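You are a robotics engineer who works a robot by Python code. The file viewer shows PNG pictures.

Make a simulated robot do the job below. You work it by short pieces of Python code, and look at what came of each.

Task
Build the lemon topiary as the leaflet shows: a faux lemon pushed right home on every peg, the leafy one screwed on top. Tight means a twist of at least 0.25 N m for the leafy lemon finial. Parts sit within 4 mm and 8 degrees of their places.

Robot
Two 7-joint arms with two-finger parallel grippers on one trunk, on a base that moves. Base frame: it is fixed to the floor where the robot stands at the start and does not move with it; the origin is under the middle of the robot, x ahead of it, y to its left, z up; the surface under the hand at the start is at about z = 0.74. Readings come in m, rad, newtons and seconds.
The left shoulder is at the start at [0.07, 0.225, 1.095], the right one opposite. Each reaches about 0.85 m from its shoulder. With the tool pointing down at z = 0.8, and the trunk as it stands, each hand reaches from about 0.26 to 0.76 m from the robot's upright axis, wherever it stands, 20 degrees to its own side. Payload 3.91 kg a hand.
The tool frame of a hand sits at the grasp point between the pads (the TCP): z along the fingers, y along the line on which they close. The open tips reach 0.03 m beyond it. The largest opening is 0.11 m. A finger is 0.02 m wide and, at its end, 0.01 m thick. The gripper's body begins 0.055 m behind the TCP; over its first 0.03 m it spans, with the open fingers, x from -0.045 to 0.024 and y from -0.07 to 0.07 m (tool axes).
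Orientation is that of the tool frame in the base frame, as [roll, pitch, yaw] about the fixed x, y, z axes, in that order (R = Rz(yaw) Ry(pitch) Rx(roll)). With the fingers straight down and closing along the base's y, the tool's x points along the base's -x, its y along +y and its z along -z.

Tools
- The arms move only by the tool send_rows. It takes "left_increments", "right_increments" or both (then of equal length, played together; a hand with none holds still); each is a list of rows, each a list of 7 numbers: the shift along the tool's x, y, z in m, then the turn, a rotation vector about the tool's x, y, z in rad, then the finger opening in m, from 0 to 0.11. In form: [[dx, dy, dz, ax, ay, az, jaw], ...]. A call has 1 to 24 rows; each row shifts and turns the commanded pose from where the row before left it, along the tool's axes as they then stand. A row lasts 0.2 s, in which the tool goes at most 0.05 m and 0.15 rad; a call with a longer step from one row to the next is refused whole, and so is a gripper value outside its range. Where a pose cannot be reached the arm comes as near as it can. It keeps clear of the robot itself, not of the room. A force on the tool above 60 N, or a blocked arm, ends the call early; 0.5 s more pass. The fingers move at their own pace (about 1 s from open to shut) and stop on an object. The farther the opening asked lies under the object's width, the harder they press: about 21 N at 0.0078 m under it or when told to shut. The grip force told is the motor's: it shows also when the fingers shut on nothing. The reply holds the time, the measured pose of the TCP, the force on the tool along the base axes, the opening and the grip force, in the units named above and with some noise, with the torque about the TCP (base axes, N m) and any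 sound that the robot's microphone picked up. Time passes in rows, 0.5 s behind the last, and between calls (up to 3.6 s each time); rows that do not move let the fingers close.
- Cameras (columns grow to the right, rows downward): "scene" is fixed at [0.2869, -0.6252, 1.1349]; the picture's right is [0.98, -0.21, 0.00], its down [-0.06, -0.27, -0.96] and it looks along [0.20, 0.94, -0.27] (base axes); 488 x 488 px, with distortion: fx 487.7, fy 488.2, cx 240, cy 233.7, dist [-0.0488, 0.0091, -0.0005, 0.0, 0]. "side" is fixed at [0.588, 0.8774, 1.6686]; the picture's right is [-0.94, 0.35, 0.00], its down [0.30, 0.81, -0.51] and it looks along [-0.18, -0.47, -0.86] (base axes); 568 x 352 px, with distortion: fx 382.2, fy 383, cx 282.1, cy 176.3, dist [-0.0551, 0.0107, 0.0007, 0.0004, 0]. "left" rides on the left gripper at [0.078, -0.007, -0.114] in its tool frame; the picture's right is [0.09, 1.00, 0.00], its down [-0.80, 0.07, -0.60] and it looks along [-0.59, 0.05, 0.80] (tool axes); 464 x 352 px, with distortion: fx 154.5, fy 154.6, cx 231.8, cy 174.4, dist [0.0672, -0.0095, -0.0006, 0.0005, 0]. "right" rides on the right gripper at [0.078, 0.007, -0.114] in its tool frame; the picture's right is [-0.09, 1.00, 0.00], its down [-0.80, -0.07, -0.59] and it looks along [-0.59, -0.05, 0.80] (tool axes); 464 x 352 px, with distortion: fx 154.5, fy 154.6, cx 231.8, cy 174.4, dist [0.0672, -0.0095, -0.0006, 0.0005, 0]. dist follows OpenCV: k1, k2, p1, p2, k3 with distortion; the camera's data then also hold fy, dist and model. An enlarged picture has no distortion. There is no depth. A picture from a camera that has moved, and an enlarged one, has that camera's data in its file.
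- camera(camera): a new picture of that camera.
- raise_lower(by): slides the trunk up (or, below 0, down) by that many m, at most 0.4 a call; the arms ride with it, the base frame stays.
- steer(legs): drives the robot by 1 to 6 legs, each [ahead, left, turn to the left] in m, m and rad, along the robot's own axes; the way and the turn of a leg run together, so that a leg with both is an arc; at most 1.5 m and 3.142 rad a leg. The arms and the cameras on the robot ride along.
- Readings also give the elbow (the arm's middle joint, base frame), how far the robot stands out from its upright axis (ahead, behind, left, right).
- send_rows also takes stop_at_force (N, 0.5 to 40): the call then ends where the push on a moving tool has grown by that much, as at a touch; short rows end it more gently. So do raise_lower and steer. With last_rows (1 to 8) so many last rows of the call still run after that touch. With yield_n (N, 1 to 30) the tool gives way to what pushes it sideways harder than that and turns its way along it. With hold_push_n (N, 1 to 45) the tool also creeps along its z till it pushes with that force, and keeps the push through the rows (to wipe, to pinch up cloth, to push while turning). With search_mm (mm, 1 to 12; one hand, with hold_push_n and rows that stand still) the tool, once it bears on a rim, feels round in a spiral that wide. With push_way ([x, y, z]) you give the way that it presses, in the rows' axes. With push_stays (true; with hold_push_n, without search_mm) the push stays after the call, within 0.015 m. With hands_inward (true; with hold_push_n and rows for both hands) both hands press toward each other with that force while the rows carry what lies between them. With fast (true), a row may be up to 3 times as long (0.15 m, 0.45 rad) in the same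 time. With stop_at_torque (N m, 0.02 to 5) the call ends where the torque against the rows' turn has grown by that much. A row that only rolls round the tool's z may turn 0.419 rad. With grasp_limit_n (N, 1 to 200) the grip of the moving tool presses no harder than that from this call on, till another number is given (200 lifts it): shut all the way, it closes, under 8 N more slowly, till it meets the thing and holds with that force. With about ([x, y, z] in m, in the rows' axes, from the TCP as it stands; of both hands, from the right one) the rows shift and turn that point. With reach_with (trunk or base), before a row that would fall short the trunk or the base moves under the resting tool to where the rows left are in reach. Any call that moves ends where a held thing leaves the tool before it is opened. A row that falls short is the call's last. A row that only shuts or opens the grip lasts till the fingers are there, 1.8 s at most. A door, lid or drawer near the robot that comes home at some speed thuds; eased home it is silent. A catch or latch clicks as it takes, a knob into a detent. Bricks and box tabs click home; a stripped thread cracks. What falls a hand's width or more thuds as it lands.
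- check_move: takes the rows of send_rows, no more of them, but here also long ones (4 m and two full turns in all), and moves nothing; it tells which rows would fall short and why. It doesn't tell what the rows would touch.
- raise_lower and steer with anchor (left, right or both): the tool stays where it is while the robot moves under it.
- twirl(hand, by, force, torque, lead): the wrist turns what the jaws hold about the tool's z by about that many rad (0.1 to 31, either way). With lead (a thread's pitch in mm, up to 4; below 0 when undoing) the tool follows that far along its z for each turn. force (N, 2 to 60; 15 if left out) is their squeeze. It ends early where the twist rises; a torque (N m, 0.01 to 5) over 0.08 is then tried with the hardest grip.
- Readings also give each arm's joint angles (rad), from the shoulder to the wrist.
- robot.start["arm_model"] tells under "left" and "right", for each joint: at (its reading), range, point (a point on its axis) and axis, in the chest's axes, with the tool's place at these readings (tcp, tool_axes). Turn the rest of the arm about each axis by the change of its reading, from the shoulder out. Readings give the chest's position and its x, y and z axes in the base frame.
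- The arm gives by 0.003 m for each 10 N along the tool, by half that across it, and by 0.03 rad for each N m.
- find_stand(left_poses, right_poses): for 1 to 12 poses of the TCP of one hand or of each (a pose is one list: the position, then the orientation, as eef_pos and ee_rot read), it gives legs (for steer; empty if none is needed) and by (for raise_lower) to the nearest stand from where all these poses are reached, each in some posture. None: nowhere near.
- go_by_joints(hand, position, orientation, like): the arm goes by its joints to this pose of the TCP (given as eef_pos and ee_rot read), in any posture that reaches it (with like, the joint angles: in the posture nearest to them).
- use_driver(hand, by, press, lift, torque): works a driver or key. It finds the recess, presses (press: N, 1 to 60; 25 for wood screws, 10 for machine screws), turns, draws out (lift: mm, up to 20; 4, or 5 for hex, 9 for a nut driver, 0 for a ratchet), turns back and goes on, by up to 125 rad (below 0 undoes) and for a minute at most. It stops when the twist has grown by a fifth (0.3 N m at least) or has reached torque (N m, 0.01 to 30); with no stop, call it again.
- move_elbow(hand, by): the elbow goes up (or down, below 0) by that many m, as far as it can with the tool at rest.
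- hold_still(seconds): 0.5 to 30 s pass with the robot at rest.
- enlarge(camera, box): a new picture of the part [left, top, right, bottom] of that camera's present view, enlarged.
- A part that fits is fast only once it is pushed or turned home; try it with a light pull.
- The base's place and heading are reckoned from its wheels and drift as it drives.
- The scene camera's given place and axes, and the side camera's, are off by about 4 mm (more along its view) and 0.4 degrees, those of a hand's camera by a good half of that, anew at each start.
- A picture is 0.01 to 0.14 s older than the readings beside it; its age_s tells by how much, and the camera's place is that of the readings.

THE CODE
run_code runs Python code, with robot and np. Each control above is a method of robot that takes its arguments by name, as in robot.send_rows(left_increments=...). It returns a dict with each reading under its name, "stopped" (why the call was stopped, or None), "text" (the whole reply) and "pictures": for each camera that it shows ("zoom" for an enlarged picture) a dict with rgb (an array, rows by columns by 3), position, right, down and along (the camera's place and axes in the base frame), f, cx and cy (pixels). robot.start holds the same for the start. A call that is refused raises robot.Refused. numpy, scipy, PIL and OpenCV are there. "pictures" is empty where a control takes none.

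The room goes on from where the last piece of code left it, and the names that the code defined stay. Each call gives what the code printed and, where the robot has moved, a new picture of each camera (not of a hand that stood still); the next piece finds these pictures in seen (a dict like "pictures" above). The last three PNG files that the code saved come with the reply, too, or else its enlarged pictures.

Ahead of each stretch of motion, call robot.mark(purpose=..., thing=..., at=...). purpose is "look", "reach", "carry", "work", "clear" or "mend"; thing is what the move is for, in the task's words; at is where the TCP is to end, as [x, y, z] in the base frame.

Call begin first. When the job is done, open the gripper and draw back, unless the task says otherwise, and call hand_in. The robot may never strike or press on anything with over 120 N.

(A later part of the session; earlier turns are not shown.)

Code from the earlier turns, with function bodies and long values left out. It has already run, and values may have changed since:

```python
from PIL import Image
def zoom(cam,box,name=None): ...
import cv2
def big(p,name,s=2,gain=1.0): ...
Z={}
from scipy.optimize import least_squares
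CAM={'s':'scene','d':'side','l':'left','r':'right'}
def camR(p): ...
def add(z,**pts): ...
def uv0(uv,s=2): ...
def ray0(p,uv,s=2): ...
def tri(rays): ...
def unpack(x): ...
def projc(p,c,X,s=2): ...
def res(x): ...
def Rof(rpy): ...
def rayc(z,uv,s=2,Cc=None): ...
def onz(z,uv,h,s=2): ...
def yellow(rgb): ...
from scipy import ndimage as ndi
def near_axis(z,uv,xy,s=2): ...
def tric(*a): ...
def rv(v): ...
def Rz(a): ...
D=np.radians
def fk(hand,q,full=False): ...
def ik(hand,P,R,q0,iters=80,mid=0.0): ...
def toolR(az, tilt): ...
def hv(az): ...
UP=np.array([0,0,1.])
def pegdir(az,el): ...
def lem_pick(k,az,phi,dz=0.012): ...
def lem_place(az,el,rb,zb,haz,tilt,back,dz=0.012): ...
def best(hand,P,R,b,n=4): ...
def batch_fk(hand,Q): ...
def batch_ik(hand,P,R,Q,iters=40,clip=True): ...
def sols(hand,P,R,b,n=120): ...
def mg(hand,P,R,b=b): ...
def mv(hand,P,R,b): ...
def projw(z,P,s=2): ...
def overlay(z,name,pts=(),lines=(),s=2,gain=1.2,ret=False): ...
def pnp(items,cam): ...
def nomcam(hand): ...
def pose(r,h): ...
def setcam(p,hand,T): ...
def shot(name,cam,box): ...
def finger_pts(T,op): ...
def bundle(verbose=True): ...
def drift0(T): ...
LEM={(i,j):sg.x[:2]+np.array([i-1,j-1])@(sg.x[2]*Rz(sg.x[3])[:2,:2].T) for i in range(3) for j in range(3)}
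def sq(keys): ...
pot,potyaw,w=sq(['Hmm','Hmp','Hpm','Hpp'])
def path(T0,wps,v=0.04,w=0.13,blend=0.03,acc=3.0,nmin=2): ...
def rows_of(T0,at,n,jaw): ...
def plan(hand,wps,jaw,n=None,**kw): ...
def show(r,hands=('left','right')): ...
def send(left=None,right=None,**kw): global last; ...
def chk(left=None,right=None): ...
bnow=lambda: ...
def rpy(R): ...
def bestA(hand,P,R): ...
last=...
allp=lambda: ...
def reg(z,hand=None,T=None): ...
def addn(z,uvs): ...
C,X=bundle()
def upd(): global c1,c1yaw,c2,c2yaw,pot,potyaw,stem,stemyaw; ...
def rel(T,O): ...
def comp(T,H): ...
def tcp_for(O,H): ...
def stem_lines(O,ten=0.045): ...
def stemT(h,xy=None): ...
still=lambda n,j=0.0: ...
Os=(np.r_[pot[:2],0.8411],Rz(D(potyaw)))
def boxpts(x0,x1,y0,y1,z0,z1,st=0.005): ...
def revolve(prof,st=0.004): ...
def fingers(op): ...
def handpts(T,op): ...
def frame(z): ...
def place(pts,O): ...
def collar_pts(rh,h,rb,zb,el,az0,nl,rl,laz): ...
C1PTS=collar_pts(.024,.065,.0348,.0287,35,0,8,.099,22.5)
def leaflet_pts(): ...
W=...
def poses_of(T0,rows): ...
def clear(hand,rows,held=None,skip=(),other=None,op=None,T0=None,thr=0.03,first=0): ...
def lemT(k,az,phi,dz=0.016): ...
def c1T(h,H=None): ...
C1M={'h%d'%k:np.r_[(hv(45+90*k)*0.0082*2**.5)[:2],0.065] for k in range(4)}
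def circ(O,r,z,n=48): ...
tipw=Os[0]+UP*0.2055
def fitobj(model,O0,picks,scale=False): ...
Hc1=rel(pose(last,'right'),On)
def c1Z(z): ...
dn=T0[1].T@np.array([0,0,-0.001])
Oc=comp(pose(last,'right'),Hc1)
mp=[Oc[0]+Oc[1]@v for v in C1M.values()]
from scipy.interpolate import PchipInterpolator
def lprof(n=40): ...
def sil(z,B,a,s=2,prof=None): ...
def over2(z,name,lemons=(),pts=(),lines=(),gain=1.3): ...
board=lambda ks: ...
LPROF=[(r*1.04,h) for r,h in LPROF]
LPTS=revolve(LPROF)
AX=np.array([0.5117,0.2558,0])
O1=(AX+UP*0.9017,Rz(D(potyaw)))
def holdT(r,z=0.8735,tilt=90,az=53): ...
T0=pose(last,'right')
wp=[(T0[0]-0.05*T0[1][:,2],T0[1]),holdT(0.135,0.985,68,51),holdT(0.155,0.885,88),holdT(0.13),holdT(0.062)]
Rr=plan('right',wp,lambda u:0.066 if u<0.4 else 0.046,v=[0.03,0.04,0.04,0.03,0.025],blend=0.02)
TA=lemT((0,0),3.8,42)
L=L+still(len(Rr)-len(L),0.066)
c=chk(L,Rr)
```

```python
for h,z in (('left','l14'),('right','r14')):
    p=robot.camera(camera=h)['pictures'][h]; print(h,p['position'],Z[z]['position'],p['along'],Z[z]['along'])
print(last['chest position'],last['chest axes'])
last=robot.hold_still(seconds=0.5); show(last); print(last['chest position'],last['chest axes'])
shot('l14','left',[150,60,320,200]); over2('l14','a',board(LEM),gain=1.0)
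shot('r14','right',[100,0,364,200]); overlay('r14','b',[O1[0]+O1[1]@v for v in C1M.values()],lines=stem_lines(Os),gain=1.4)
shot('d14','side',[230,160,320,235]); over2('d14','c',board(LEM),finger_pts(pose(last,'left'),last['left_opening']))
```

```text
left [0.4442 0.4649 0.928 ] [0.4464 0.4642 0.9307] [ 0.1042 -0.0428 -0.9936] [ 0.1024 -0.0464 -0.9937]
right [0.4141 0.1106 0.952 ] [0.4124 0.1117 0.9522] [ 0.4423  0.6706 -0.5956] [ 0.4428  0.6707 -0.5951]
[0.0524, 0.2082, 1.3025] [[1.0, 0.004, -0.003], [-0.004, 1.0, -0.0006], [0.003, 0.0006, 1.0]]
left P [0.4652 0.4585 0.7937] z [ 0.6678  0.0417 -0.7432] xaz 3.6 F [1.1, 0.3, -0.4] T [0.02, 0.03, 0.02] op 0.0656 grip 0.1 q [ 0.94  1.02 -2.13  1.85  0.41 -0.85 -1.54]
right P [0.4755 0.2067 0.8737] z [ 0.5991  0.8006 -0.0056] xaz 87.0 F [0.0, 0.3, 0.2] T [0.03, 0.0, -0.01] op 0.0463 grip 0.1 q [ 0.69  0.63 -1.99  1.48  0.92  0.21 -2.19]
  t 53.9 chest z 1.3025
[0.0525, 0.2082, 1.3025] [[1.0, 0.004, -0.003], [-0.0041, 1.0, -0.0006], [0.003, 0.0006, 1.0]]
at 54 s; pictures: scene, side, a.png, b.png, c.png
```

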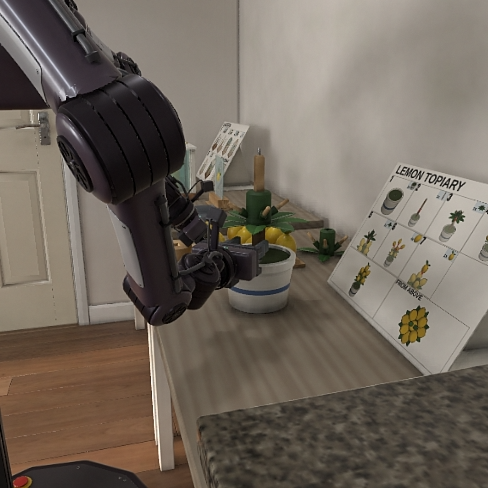

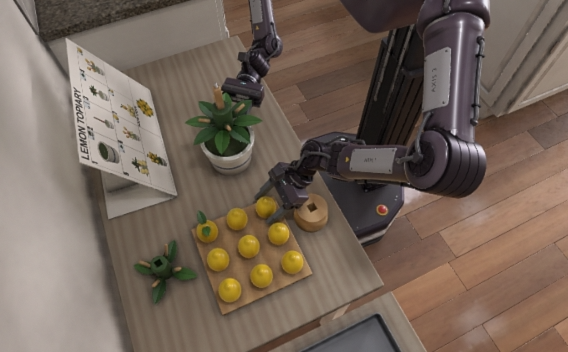

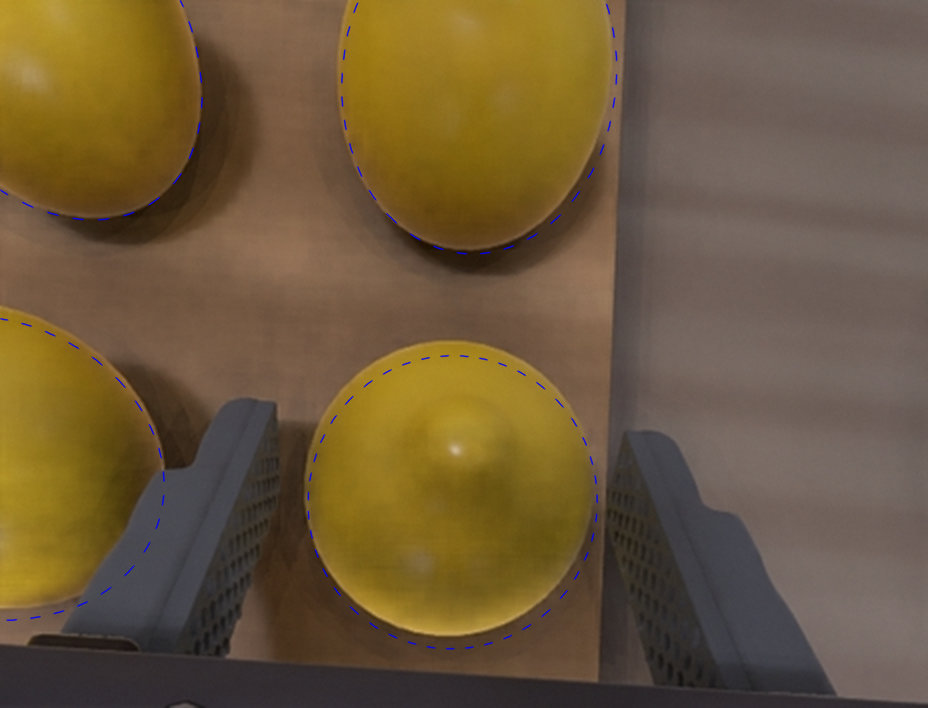

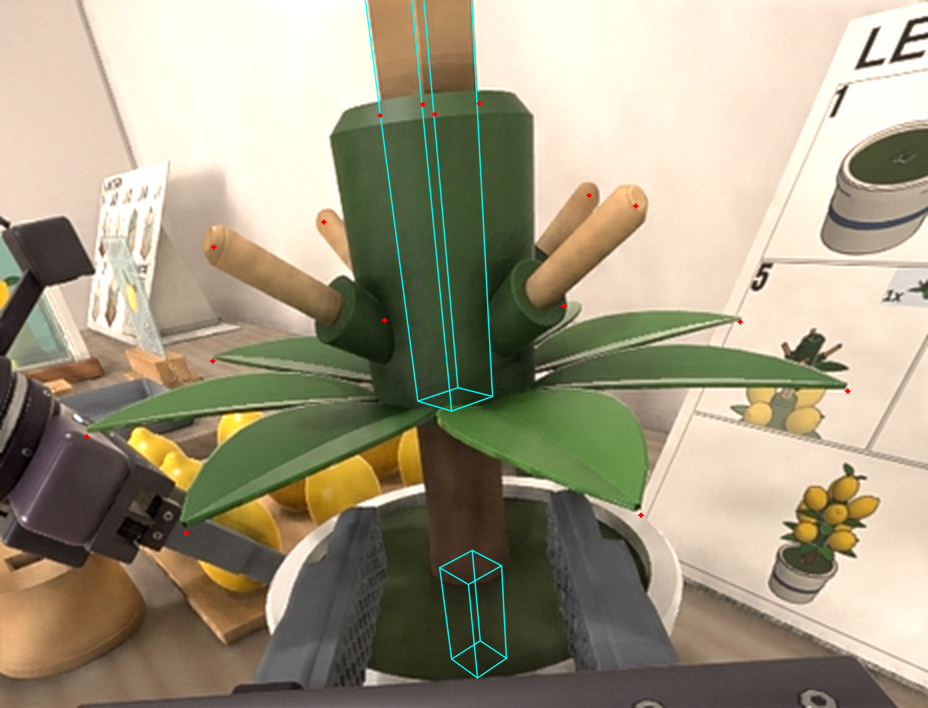

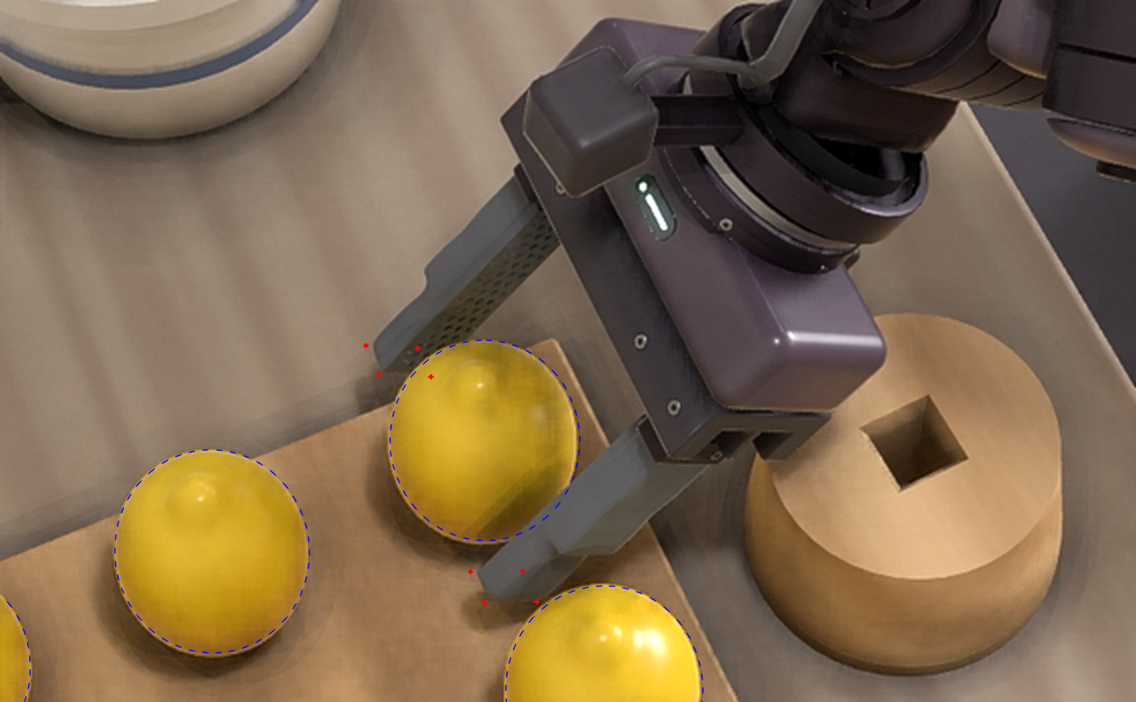

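```python
def shift(hand,d,n,jaw,rot=None):
    T0=pose(last,hand); T1=(T0[0]+np.asarray(d,float),T0[1] if rot is None else rv(rot)@T0[1])
    return rows_of(T0,lambda u:(T0[0]+(T1[0]-T0[0])*u,T0[1] if rot is None else rv(np.asarray(rot)*u)@T0[1]),n,jaw)
d=holdT(0.0215,0.875)[0]-pose(last,'right')[0]; print(d)
Rr=shift('right',d,7,0.04); L=shift('left',[0.0007,0.0004,0],2,0.066)+still(5,0.06)
r=send(L,Rr,stop_at_force=5)
if not r['stopped']:
    send(still(1),still(1))
shot('r15','right',[60,0,404,200]); overlay('r15','a',[O1[0]+O1[1]@v for v in C1M.values()],lines=stem_lines(Os),gain=1.4)
shot('l15','left',[150,60,320,200]); over2('l15','b',board(LEM),gain=1.0)
shot('s15','scene',[195,135,325,265]); overlay('s15','c',[O1[0]+O1[1]@v for v in C1M.values()]+[tipw],lines=stem_lines(Os),gain=1.5)
```

```text
[0.0233 0.0319 0.0013]
left P [0.4656 0.4593 0.7947] z [ 0.6679  0.0405 -0.7432] xaz 3.6 F [0.1, 0.5, 0.1] T [0.0, 0.01, 0.0] op 0.0599 grip 0.1 q [ 0.94  1.02 -2.13  1.86  0.4  -0.84 -1.54]
right P [0.4973 0.2402 0.8726] z [ 0.5991  0.8006 -0.0063] xaz 74.8 F [0.5, -0.3, 0.0] T [0.0, -0.03, -0.02] op 0.0405 grip 0.0 q [ 0.7   0.54 -1.95  1.41  0.87  0.18 -2.17]
  > left joints allow a turn about the tool's z of: [1.745, -6.109]
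  > right joints allow a turn about the tool's z of: [6.283, -1.047]
  t 55.8 chest z 1.3025
left P [0.4661 0.4594 0.795 ] z [ 0.6642  0.0403 -0.7465] xaz 3.8 F [0.0, 1.3, -0.5] T [0.02, 0.0, -0.01] op 0.0518 grip 20.8 q [ 0.94  1.02 -2.12  1.86  0.39 -0.84 -1.53]
right P [0.4987 0.2391 0.8749] z [ 0.6039  0.797  -0.0048] xaz 53.1 F [0.9, -0.1, 1.2] T [0.01, -0.04, -0.04] op 0.026 grip 21.1 q [ 0.7   0.54 -1.95  1.41  0.87  0.18 -2.17]
  > left joints allow a turn about the tool's z of: [1.745, -6.109]
  > right joints allow a turn about the tool's z of: [6.283, -1.047]
  t 57.0 chest z 1.3025
at 57 s; pictures: scene, right, left, side, a.png, b.png, c.png
```

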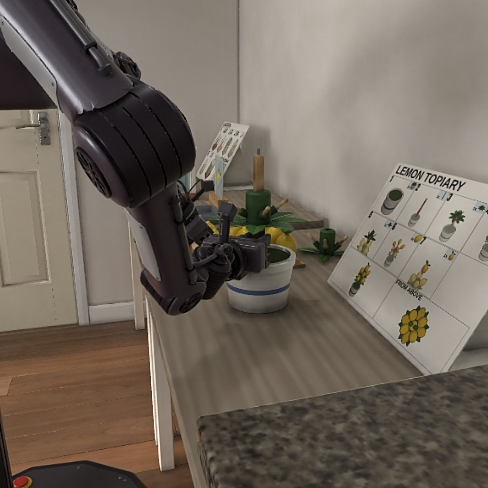

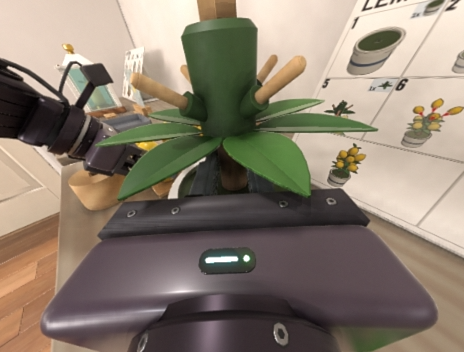

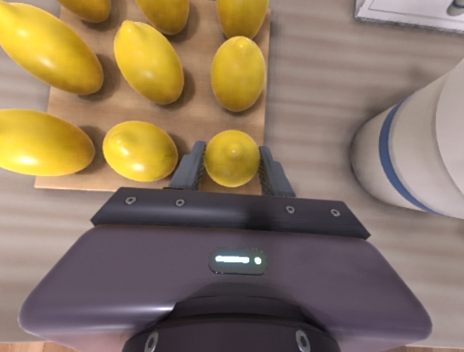

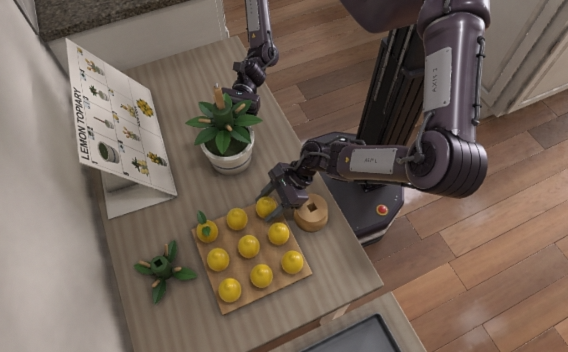

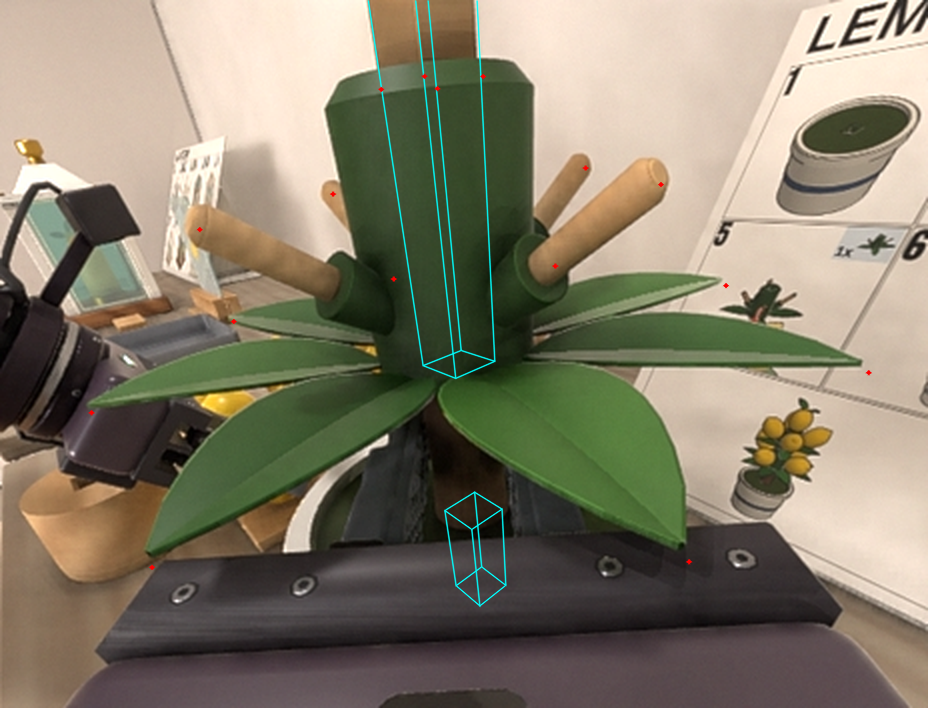

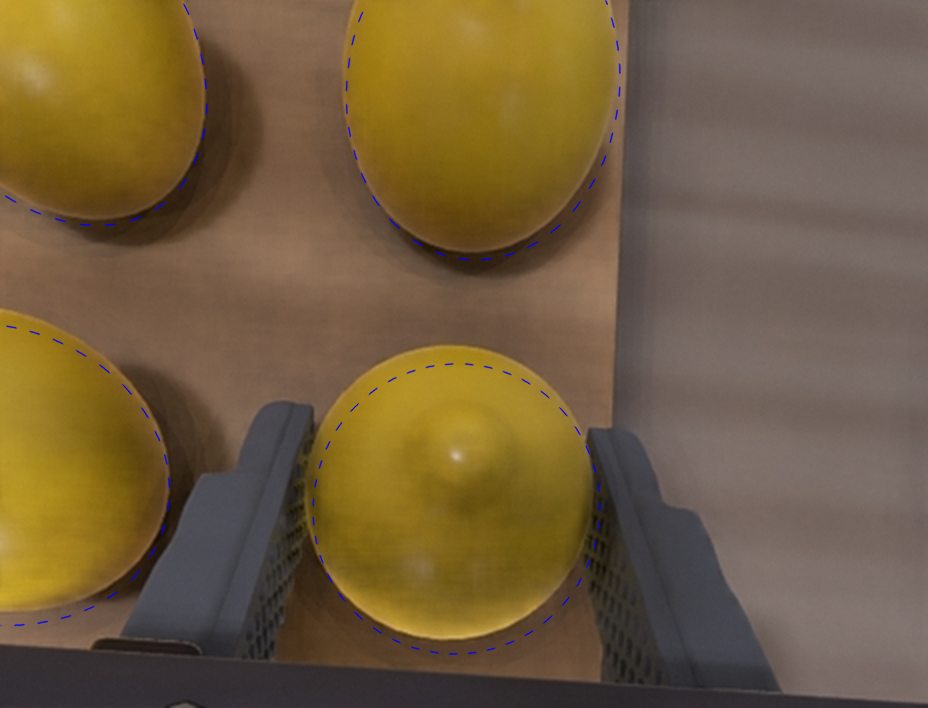

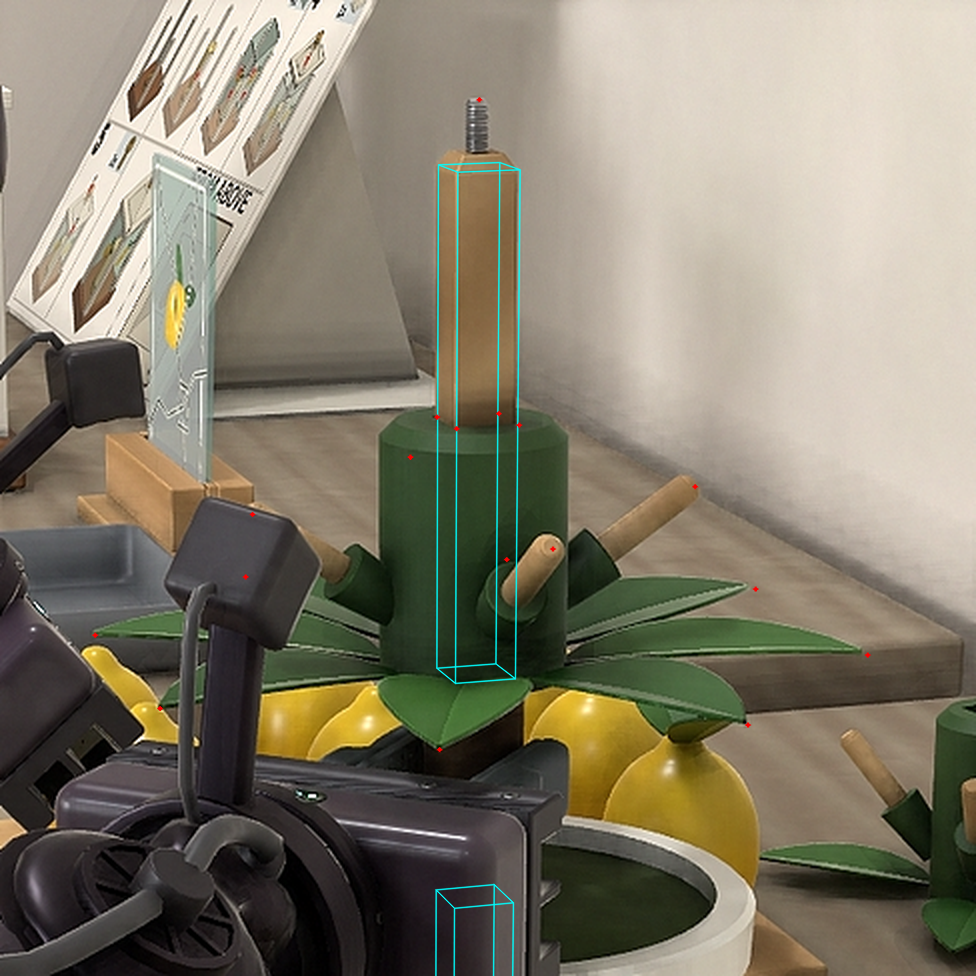

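```python
def medial(prof):
    p=np.vstack([[0,prof[0,1]],prof]); p=np.vstack([np.linspace(p[i],p[i+1],8) for i in range(len(p)-1)])
    h=np.r_[np.linspace(0.017,0.056,27),np.linspace(0.058,0.069,10)]
    return h,np.array([np.hypot(p[:,0],p[:,1]-a).min() for a in h])
MH,MR=medial(lprof(80))
def raydist(o,d,B,a,mr=None):
    c=B+MH[:,None]*a-o; t=d@c.T
    return (np.sqrt(np.maximum((c**2).sum(1)[None]-t**2,0))-(MR if mr is None else mr)).min(1)
def handboxes(op):
    h=op/2; b=[(-.024,.024,-.066,.066,-.108,-.055),(-.045,-.024,-.026,.026,-.098,-.058),(-.04,.04,-.04,.04,-.24,-.108)]
    for s in(-1,1):
        lo,hi=sorted((s*h,s*(h+.011)));b.append((-.01,.01,lo,hi,0,.03)); lo,hi=sorted((s*h,s*(h+.018)));b.append((-.012,.012,lo,hi,-.055,0))
    return np.array(b),np.array([(.071,.108,-.023,.023,-.149,-.111),(.03,.075,-.008,.008,-.136,-.124)])
def occluded(z,o,d,depth,hands,m=0.0015):
    occ=np.zeros(len(d),bool)
    for h,(T,op) in hands.items():
        bs,cb=handboxes(op)
        if CAM[z[0]]!=h: bs=np.vstack([bs,cb])
        ol=T[1].T@(o-T[0]); dl=d@T[1]
        for b in bs:
            t0=(b[0::2]-m-ol)/dl; t1=(b[1::2]+m-ol)/dl; tn=np.minimum(t0,t1).max(1); tf=np.maximum(t0,t1).min(1)
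            occ|=(tn<tf)&(tf>0)&(tn<depth+0.004)
    return occ
def isyel(c):
    r,g,b=c[...,0],c[...,1],c[...,2]; return (b<0.47*r)&(g>0.62*r)&(g<1.06*r)&(r>28)
def edges(z,B,a,rng_mm=4,hands=None):
    img=Z[z]['rgb'].astype(np.float32); u=uv0(sil(z,B,a)); n0=len(u); u=ndi.gaussian_filter1d(u,12,axis=0,mode='wrap')
    tg=np.roll(u,-5,0)-np.roll(u,5,0); nr=np.c_[tg[:,1],-tg[:,0]]; nr/=np.linalg.norm(nr,axis=1,keepdims=True)
    if np.mean(((u-u.mean(0))*nr).sum(1))<0: nr=-nr
    idx=np.linspace(0,n0-1,150).astype(int); u=u[idx];nr=nr[idx]
    o,d=rayc(z,u,1); dep=d@(B+0.035*a-o); sc=Z[z]['f']/np.linalg.norm(B+0.035*a-o)/1000
    Rg=rng_mm*sc; pad=max(3,1.2*sc); t=np.arange(-Rg-2*pad,Rg+2*pad,0.5); P=u[:,None]+t[None,:,None]*nr[:,None]
    S=cv2.remap(img,P[...,0].astype(np.float32),P[...,1].astype(np.float32),cv2.INTER_LINEAR,borderMode=cv2.BORDER_REPLICATE)
    ins=(P[...,0]>1)&(P[...,0]<img.shape[1]-2)&(P[...,1]>1)&(P[...,1]<img.shape[0]-2)
    Y=isyel(S); F=np.stack([S[...,0]-S[...,2],S[...,0]-S[...,1],0.5*S.mean(-1)],-1); G=np.linalg.norm(ndi.gaussian_filter1d(F,1.5,axis=1,order=1),axis=-1)
    k=int(pad*2); ok=np.roll(Y,k,1)&np.roll(Y,int(1.6*k),1)&~np.roll(Y,-k,1)&~np.roll(Y,-int(1.6*k),1)&(np.abs(t)<Rg)[None]&np.roll(ins,k,1)&np.roll(ins,-k,1)
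    G=G*ok; j=G.argmax(1); good=G.max(1)>1.5; E=P[np.arange(len(P)),j]
    if hands:
        good&=~occluded(z,o,d,dep,hands); o,d2=rayc(z,E,1); good&=~occluded(z,o,d2,dep,hands)
    return E[good]
def hands_now(): return {h:(pose(last,h),last[h+'_opening']) for h in('left','right')}
data=[]
for z,ks in (('l13',[(0,0),(0,2),(1,0),(1,1),(1,2),(2,1),(2,2)]),('s_lem',[(0,0),(0,1),(0,2),(1,0),(1,1),(1,2),(2,1),(2,2)]),('s_stem',[(0,0),(0,1),(0,2)]),('d_tray',[k for k in LEM if k!=(2,0)])):
    for k in ks:
        E=edges(z,np.r_[LEM[k],0.7486],UP,2.5); data.append((z,k,*rayc(z,E,1)))
kn=np.array([.017,.023,.03,.037,.044,.051,.058,.063,.069]); zs=['l13','s_lem','s_stem','d_tray']
def f(x):
    mr=MR+np.interp(MH,kn,x[:9]); r=[]
    for z,k,o,d in data: r.append((raydist(o,d,np.r_[LEM[k],0.7486]+x[9+3*zs.index(z):12+3*zs.index(z)],UP,mr))/0.0003)
    return np.concatenate(r+[x[:9]/0.001,np.diff(x[:9],2)/0.0002,x[9:]/0.0002])
s=least_squares(f,np.zeros(21),loss='cauchy',x_scale=0.001); print(np.round(s.x[:9]*1000,2),np.round(s.x[9:].reshape(4,3)*1000,2),np.median(np.abs(s.fun))*0.3)
MR=MR+np.interp(MH,kn,s.x[:9]); print(np.round(MH*1000,1),np.round(MR*1000,1))
hh=np.r_[np.linspace((MH-MR).min()+0.0012,0.06,45),np.linspace(0.061,(MH+MR).max()-1e-5,22)]
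LP2=np.c_[np.sqrt(np.maximum((MR**2-(hh[:,None]-MH)**2).max(1),0)),hh]
lprof=lambda n=40:LP2
over2('s_lem','a',board(LEM)); over2('l13','b',board(LEM))
```

```text
[ 4.67  2.39 -0.02 -0.47 -2.   -3.46 -1.43 -1.3  -4.63] [[ 0.34  0.67  1.97]
 [ 1.02  7.07  1.26]
 [ 0.14 -0.01  3.32]
 [ 0.05 -1.91 -1.81]] 0.18739339587102619
[17.  18.5 20.  21.5 23.  24.5 26.  27.5 29.  30.5 32.  33.5 35.  36.5 38.  39.5 41.  42.5 44.  45.5 47.  48.5 50.  51.5 53.  54.5 56.  58.  59.2
 60.4 61.7 62.9 64.1 65.3 66.6 67.8 69. ] [21.7 22.6 23.5 24.5 25.  25.4 25.8 25.9 25.9 25.8 25.9 25.8 25.5 25.2 24.5 23.6 22.6 21.5 20.2 18.9 17.4 15.9 14.3 13.  12.2 11.5 10.8  9.9  9.1
  8.3  7.6  7.   5.8  4.6  3.1  1.2 -0.7]
at 57 s; pictures: a.png, b.png
```

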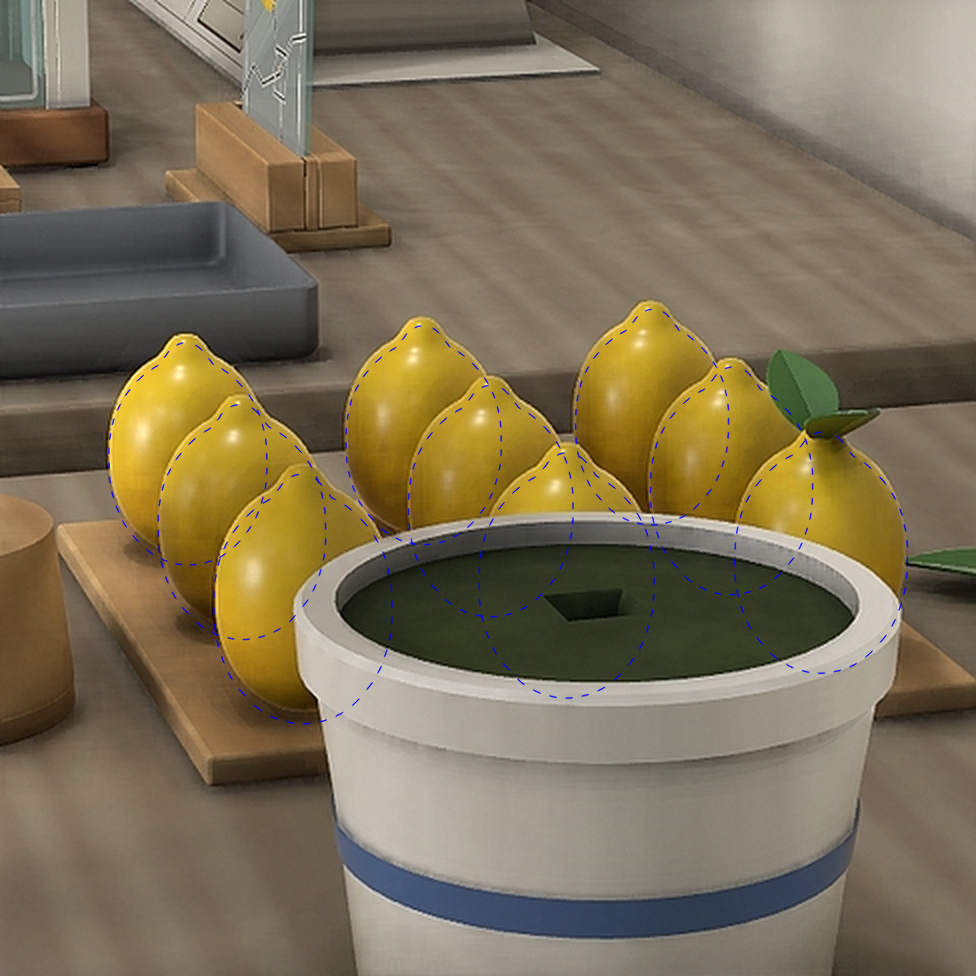

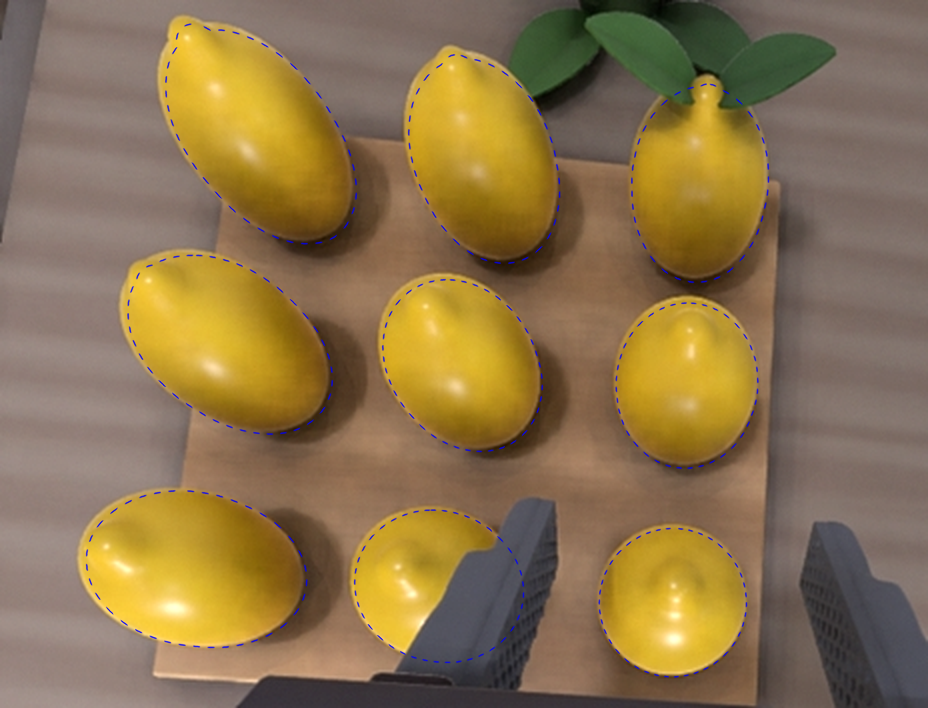

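```python
def lprof0(n=80):
    p=np.array(LPROF[1:]); d=np.r_[0,np.cumsum(np.linalg.norm(np.diff(p,axis=0),axis=1))]
    return PchipInterpolator(d,p)(np.linspace(0,d[-1],n))
MH,MR=medial(lprof0())
rob=lambda r:np.sign(r)*np.sqrt(np.log1p(r*r))
def f(x):
    mr=MR+np.interp(MH,kn,x[:9]); r=[]
    for z,k,o,d in data: r.append(rob(raydist(o,d,np.r_[LEM[k],0.7486]+x[9+3*zs.index(z):12+3*zs.index(z)],UP,mr)/0.0003)*0.3)
    return np.concatenate(r+[x[:9]/0.001,np.diff(x[:9],2)/0.0004,(x[9:].reshape(4,3)/np.array([[.001],[.0001],[.0001],[.0002]])).ravel()])
s=least_squares(f,np.zeros(21),x_scale=0.001); print(np.round(s.x[:9]*1000,2),np.round(s.x[9:].reshape(4,3)*1000,2))
MR=MR+np.interp(MH,kn,s.x[:9]); print(np.round(MR*1000,1),(MH-MR).min(),(MH+MR).max())
hh=np.r_[np.linspace(max(0,(MH-MR).min()+0.0005),0.06,45),np.linspace(0.061,(MH+MR).max()-1e-5,22)]
LP2=np.c_[np.sqrt(np.maximum((MR**2-(hh[:,None]-MH)**2).max(1),0)),hh]
over2('s_lem','a',board(LEM)); over2('l13','b',board(LEM))
def fitlemon(B,a,zs,hands,sp=0.004,sa=0.03,rngs=(5,2.5,1.5),verbose=True):
    B0=B.copy();a0=a.copy();F=frame(a0);x=np.zeros(5)
    def P(x):
        a=a0+F[:,:2]@x[3:]; a/=np.linalg.norm(a); return B0+0.033*a0+x[:3]-0.033*a,a
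    for rg in rngs:
        B,a=P(x); E={z:edges(z,B,a,rg,hands) for z in zs}; dat=[rayc(z,e,1) for z,e in E.items() if len(e)>3]
        def f(x):
            B,a=P(x); return np.concatenate([rob(raydist(o,d,B,a)/(0.0002*rg))*0.5 for o,d in dat]+[x[:3]/sp,x[3:]/sa])
        s=least_squares(f,x,x_scale=[.001]*3+[.02]*2); x=s.x
    B,a=P(x)
    if verbose: print('lemon fit',{z:(len(e),round(float(np.median(np.abs(raydist(*rayc(z,e,1),B,a))))*1000,2)) for z,e in E.items() if len(e)>3},'centre shift mm',np.round(x[:3]*1000,1),'axis change deg',np.round(np.degrees(a-a0),1),'sd',np.round(np.sqrt(np.diag(np.linalg.inv(s.jac.T@s.jac)))*[1000,1000,1000,57,57],2))
    return B,a
B,a=fitlemon(np.r_[LEM[(0,0)],0.7486],UP,['l15'],hands_now(),sa=1e-4,sp=0.002); over2('l15','c',[(B,a)])
```

```text
[ 0.88  0.54  0.04  0.15  0.49  0.46  0.4   0.23 -0.02] [[ 0.34  0.69 -0.97]
 [-0.07  0.02 -0.01]
 [ 0.03  0.    0.04]
 [ 0.26 -0.26 -0.1 ]]
[17.9 19.3 20.7 22.1 23.1 24.  24.7 25.2 25.7 25.9 26.1 26.2 26.  25.8 25.4 24.9 24.3 23.6 22.7 21.7 20.5 19.3 18.  16.8 15.6 14.4 13.2 11.7 10.8
 10.   9.2  8.5  7.9  7.3  6.5  5.2  3.9] -0.0008825692742074967 0.07302850070338154
lemon fit {'l15': (91, 0.06)} centre shift mm [2.5 1.7 0.7] axis change deg [ 0.  0. -0.] sd [0.14 0.14 0.4  0.01 0.01]
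at 57 s; pictures: a.png, b.png, c.png
```

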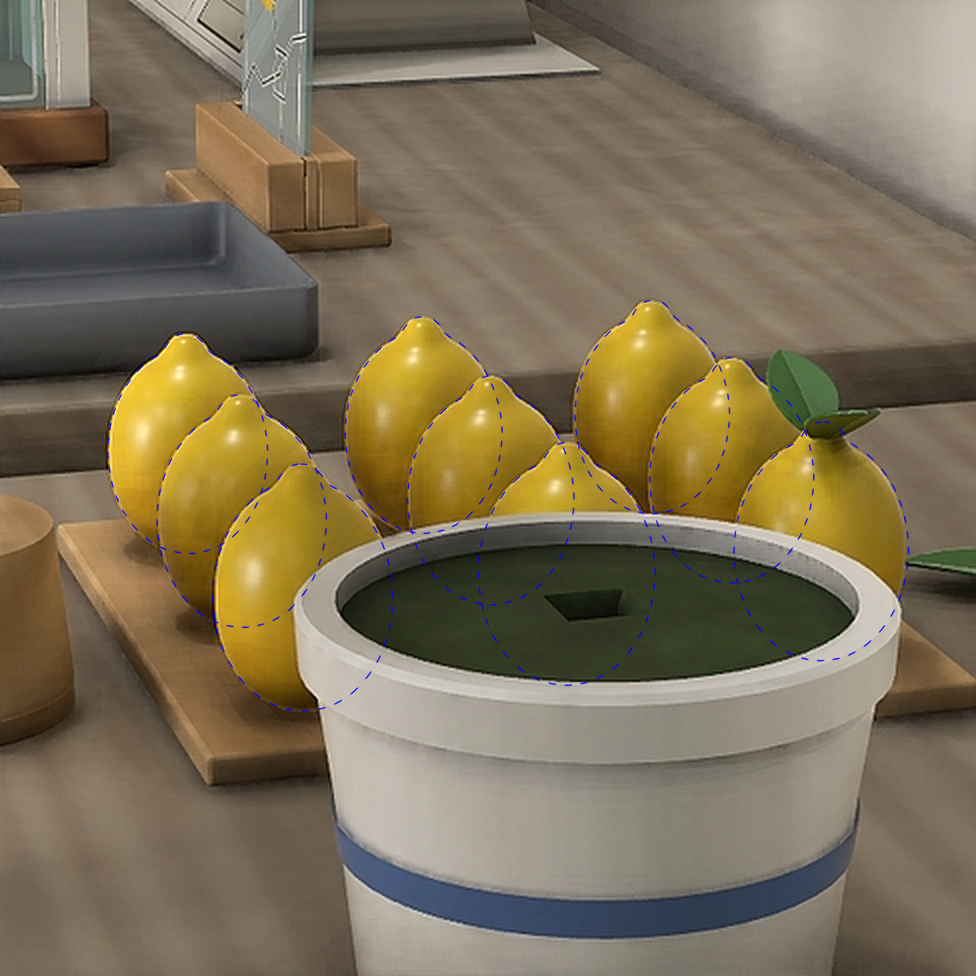

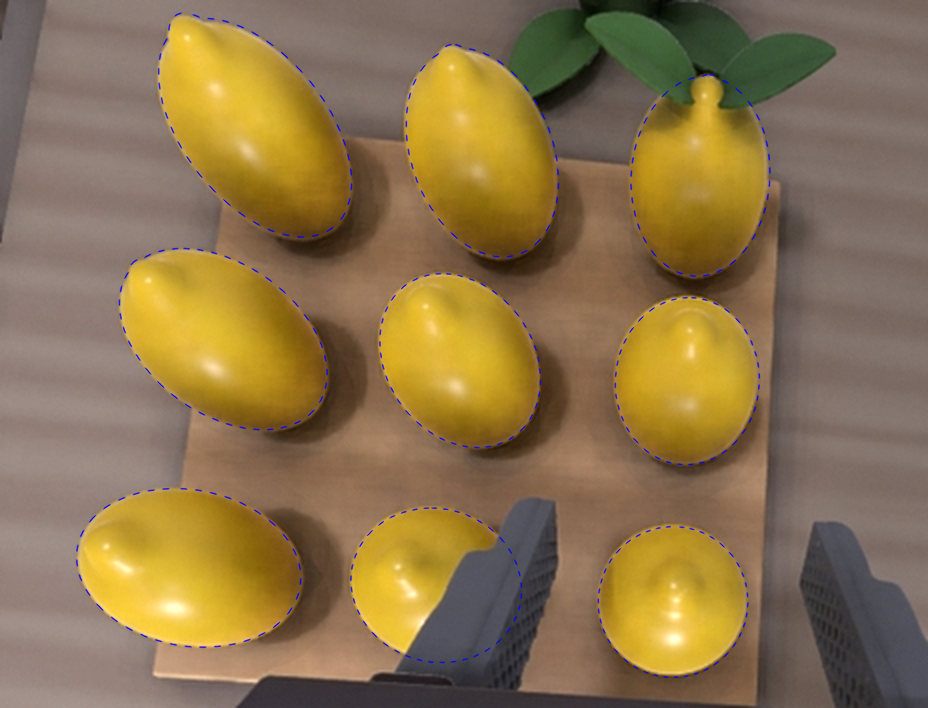

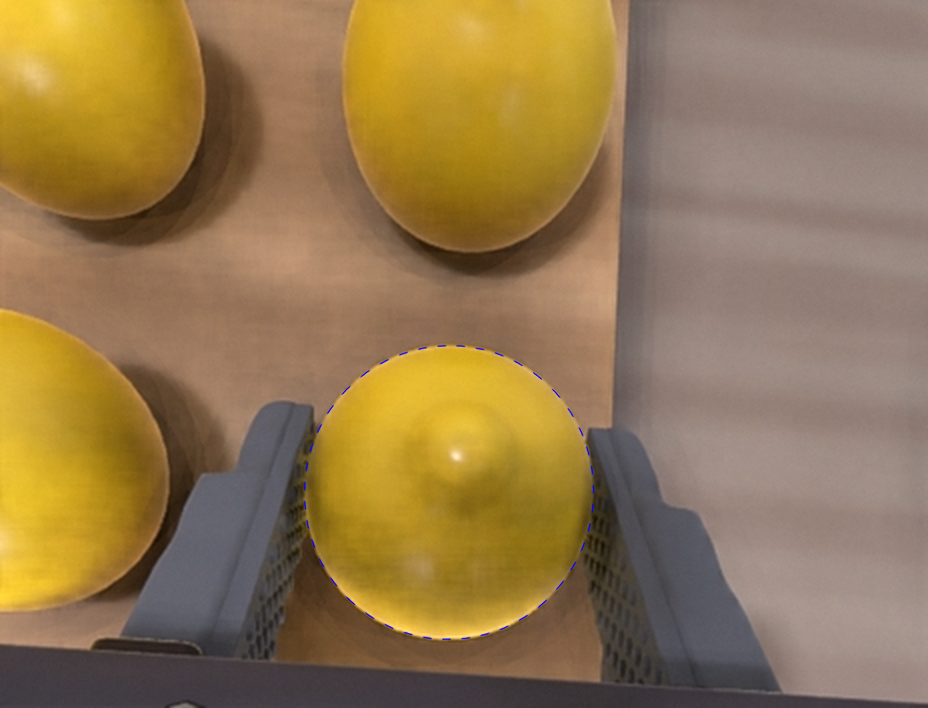

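```python
Hl=rel(pose(last,'left'),(B,np.eye(3))); print('in hand',Hl[0]+0.033*Hl[1][:,2],Hl[1][:,2])
G1=dict(rh=.024,h=.065,rb=.0349,zb=.0283,el=35,az0=0,M=C1M); G2=dict(rh=.020,h=.067,rb=.0321,zb=.031,el=50,az0=45)
def peg(O,G,k):
    return O[0]+O[1]@(hv(G['az0']+90*k)*G['rb']+UP*G['zb']),O[1]@pegdir(G['az0']+90*k,G['el'])
def cyls(O,G):
    out=[]
    for k in range(4):
        b,d=peg(O,G,k); out.append((b,d,0.004,0.002,0.025))
    out.append((O[0],O[1][:,2],G['rh'],0.04 if G is G1 else 0.04,G['h']-0.006)); return out
def cylres(o,dr,b,d,r):
    n=np.cross(dr,d); n/=np.linalg.norm(n,axis=-1,keepdims=True); return np.abs(n@(b-o))-r
LEMS=[]
def cyl_edges(z,O,G,rng_mm,hands,lems):
    img=Z[z]['rgb'].astype(np.float32); out=[]; o=rayc(z,(0,0))[0]; CS=cyls(O,G)
    for i,(b,d,r,t0,t1) in enumerate(CS):
        v=b-o; v/=np.linalg.norm(v)
        if abs(v@d)>0.93: continue
        for sg in(-1,1):
            c=b+np.linspace(t0,t1,12)[:,None]*d; n=np.cross(c-o,d); n/=np.linalg.norm(n,axis=1,keepdims=True); n*=sg
            t=np.arange(-rng_mm,rng_mm+1e-6,0.05)/1000; P3=c[:,None]+(r+t)[None,:,None]*n[:,None]; P=projw(z,P3,1)
            S=cv2.remap(img,P[...,0].astype(np.float32),P[...,1].astype(np.float32),cv2.INTER_LINEAR,borderMode=cv2.BORDER_REPLICATE)
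            ins=((P[...,0]>1)&(P[...,0]<img.shape[1]-2)&(P[...,1]>1)&(P[...,1]<img.shape[0]-2)).all(1)
            F=np.stack([S[...,0]-S[...,2],1.5*(S[...,0]-S[...,1]),0.3*S.mean(-1)],-1); Gr=np.linalg.norm(ndi.gaussian_filter1d(F,4,axis=1,order=1,mode='nearest'),axis=-1)
            j=Gr.argmax(1); good=ins&(Gr.max(1)>0.35)&(j>2)&(j<len(t)-3); E=P[np.arange(12),j]
            _,dr=rayc(z,E,1); dep=np.linalg.norm(c-o,axis=1); good&=~occluded(z,o,dr,dep,hands)
            for Bl,al in lems: good&=~((raydist(o,dr,Bl,al)<0.002)&(np.linalg.norm(Bl+0.033*al-o)<dep+0.02))
            if i<4:
                hb=(cylres(o,dr,O[0],O[1][:,2],G['rh'])<0.002)&((c-O[0])[:,:2]@(O[0]-o)[:2]>0)
                if z[0]!='l': good&=~hb
            if good.sum()>=4: out.append((i,E[good]))
    return out
def fitcollar(O0,G,zs,hands,lems=(),rngs=(2.2,1.3,0.9),sp=0.0012,sr=(0.004,0.004,0.012)):
    x=np.zeros(6); Ox=lambda x:(O0[0]+x[:3],rv(x[3:])@O0[1])
    for rg in rngs:
        E=[(z,i,rayc(z,e,1)) for z in zs for i,e in cyl_edges(z,Ox(x),G,rg,hands,lems)]
        def f(x):
            CS=cyls(Ox(x),G); return np.concatenate([rob(cylres(o,dr,*CS[i][:3])/(0.0002*rg))*0.5 for z,i,(o,dr) in E]+[x[:3]/np.array([sp,sp,sp*0.6]),x[3:]/np.array(sr)])
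        s=least_squares(f,x,x_scale=[.001]*3+[.02]*3); x=s.x
    O=Ox(x); CS=cyls(O,G)
    print('collar fit',O[0],O[1][:,2],round(np.degrees(np.arctan2(O[1][1,0],O[1][0,0])),2),'shift mm',np.round(x[:3]*1000,1),[(z[0],i,round(float(np.median(cylres(o,dr,*CS[i][:3])))*1000,1)) for z,i,(o,dr) in E])
    return O
def peglines(z,O,G):
    o=rayc(z,(0,0))[0]; out=[]
    for k in range(4):
        b,d=peg(O,G,k); n=np.cross(b-o,d); n/=np.linalg.norm(n)
        out.append([b+.004*n,b+.004*n+.029*d,b-.004*n+.029*d,b-.004*n,b+.004*n])
    return out
def box_around(cam,P,half):
    p=robot.start['pictures'][cam] if cam in('scene','side') else dict(robot.start['pictures'][cam])
    if cam in('left','right'): setcam(p,cam,pose(last,cam))
    Hh,Ww=p['rgb'].shape[:2]; q=(np.asarray(P)-p['position'])@camR(p); xy=q[:2]/q[2]; r2=xy@xy; xy=xy*(1+p['dist'][0]*r2+p['dist'][1]*r2*r2)
    u=xy*p['f']+[p['cx'],p['cy']]; hw=half*p['f']/q[2]; hx=hw*Ww/Hh
    return [int(max(0,u[0]-hx)),int(max(0,u[1]-hw)),int(min(Ww,u[0]+hx)),int(min(Hh,u[1]+hw))]
shot('s16','scene',box_around('scene',AX+UP*0.945,0.085)); shot('d16','side',box_around('side',AX+UP*0.94,0.075))
O1=fitcollar(O1,G1,['s16','d16'],hands_now())
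for z,nm in(('s16','a'),('d16','b')): overlay(z,nm,[O1[0]+O1[1]@v for v in C1M.values()],peglines(z,O1,G1),gain=1.5)
def lemon_tcp(B,a,yaw,H):
    # lemon axis a, reached from upright by a yaw about the vertical and then the shortest tilt
    ax=np.cross(UP,a); s_=np.linalg.norm(ax); Rt=rv(ax/s_*np.arctan2(s_,a[2])) if s_>1e-9 else np.eye(3)
    return tcp_for((np.asarray(B,float),Rt@Rz(D(yaw))),H)
b,d=peg(O1,G1,0); Tp=lambda s:lemon_tcp(b+s*d,d,0.3,Hl); T0=pose(last,'left')
wp=[(T0[0]+UP*0.05,T0[1]),lemon_tcp([0.52,0.425,0.89],pegdir(4,70),0,Hl),lemon_tcp([0.59,0.32,0.965],pegdir(4,42),0,Hl),Tp(0.052),Tp(0.037)]
L=plan('left',wp,0.0,v=[0.018,0.04,0.04,0.03,0.012],blend=0.02)
clear('left',L,held=(LPTS,Hl),op=0.052,skip=('A00',)); chk(L); clear('left',[[0]*7],T0=Tp(0),op=0.066,skip=('A00',),thr=0.05)
```

```text
in hand [-0.0004 -0.0006  0.0167] [ 0.6654  0.0027 -0.7465]
collar fit [0.5109 0.2564 0.9018] [-0.0016 -0.0012  1.    ] 4.12 shift mm [-0.8  0.6  0.1] [('s', 0, -0.0), ('s', 0, -0.0), ('s', 3, 0.0), ('s', 3, 0.0), ('s', 4, -0.2), ('s', 4, -0.1), ('d', 0, 0.0), ('d', 0, 0.1), ('d', 2, 0.0), ('d', 2, 0.1), ('d', 4, 0.0), ('d', 4, 0.0)]
left clearance {'held-board': (0.0036, 0), 'held-c1': (0.0073, 15), 'held-table': (0.0122, 0), 'A01': (0.0139, 0), 'stand': (0.0163, 0), 'board': (0.0202, 0), 'c1': (0.0218, 7), 'held-A10': (0.0259, 0), 'held-A01': (0.027, 0), 'table': (0.0289, 0)}
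check: 16 every row is in reach
left clearance {'c1': (0.024, 0), 'stem': (0.0268, 0)}
at 57 s; pictures: scene, side, a.png, b.png
```

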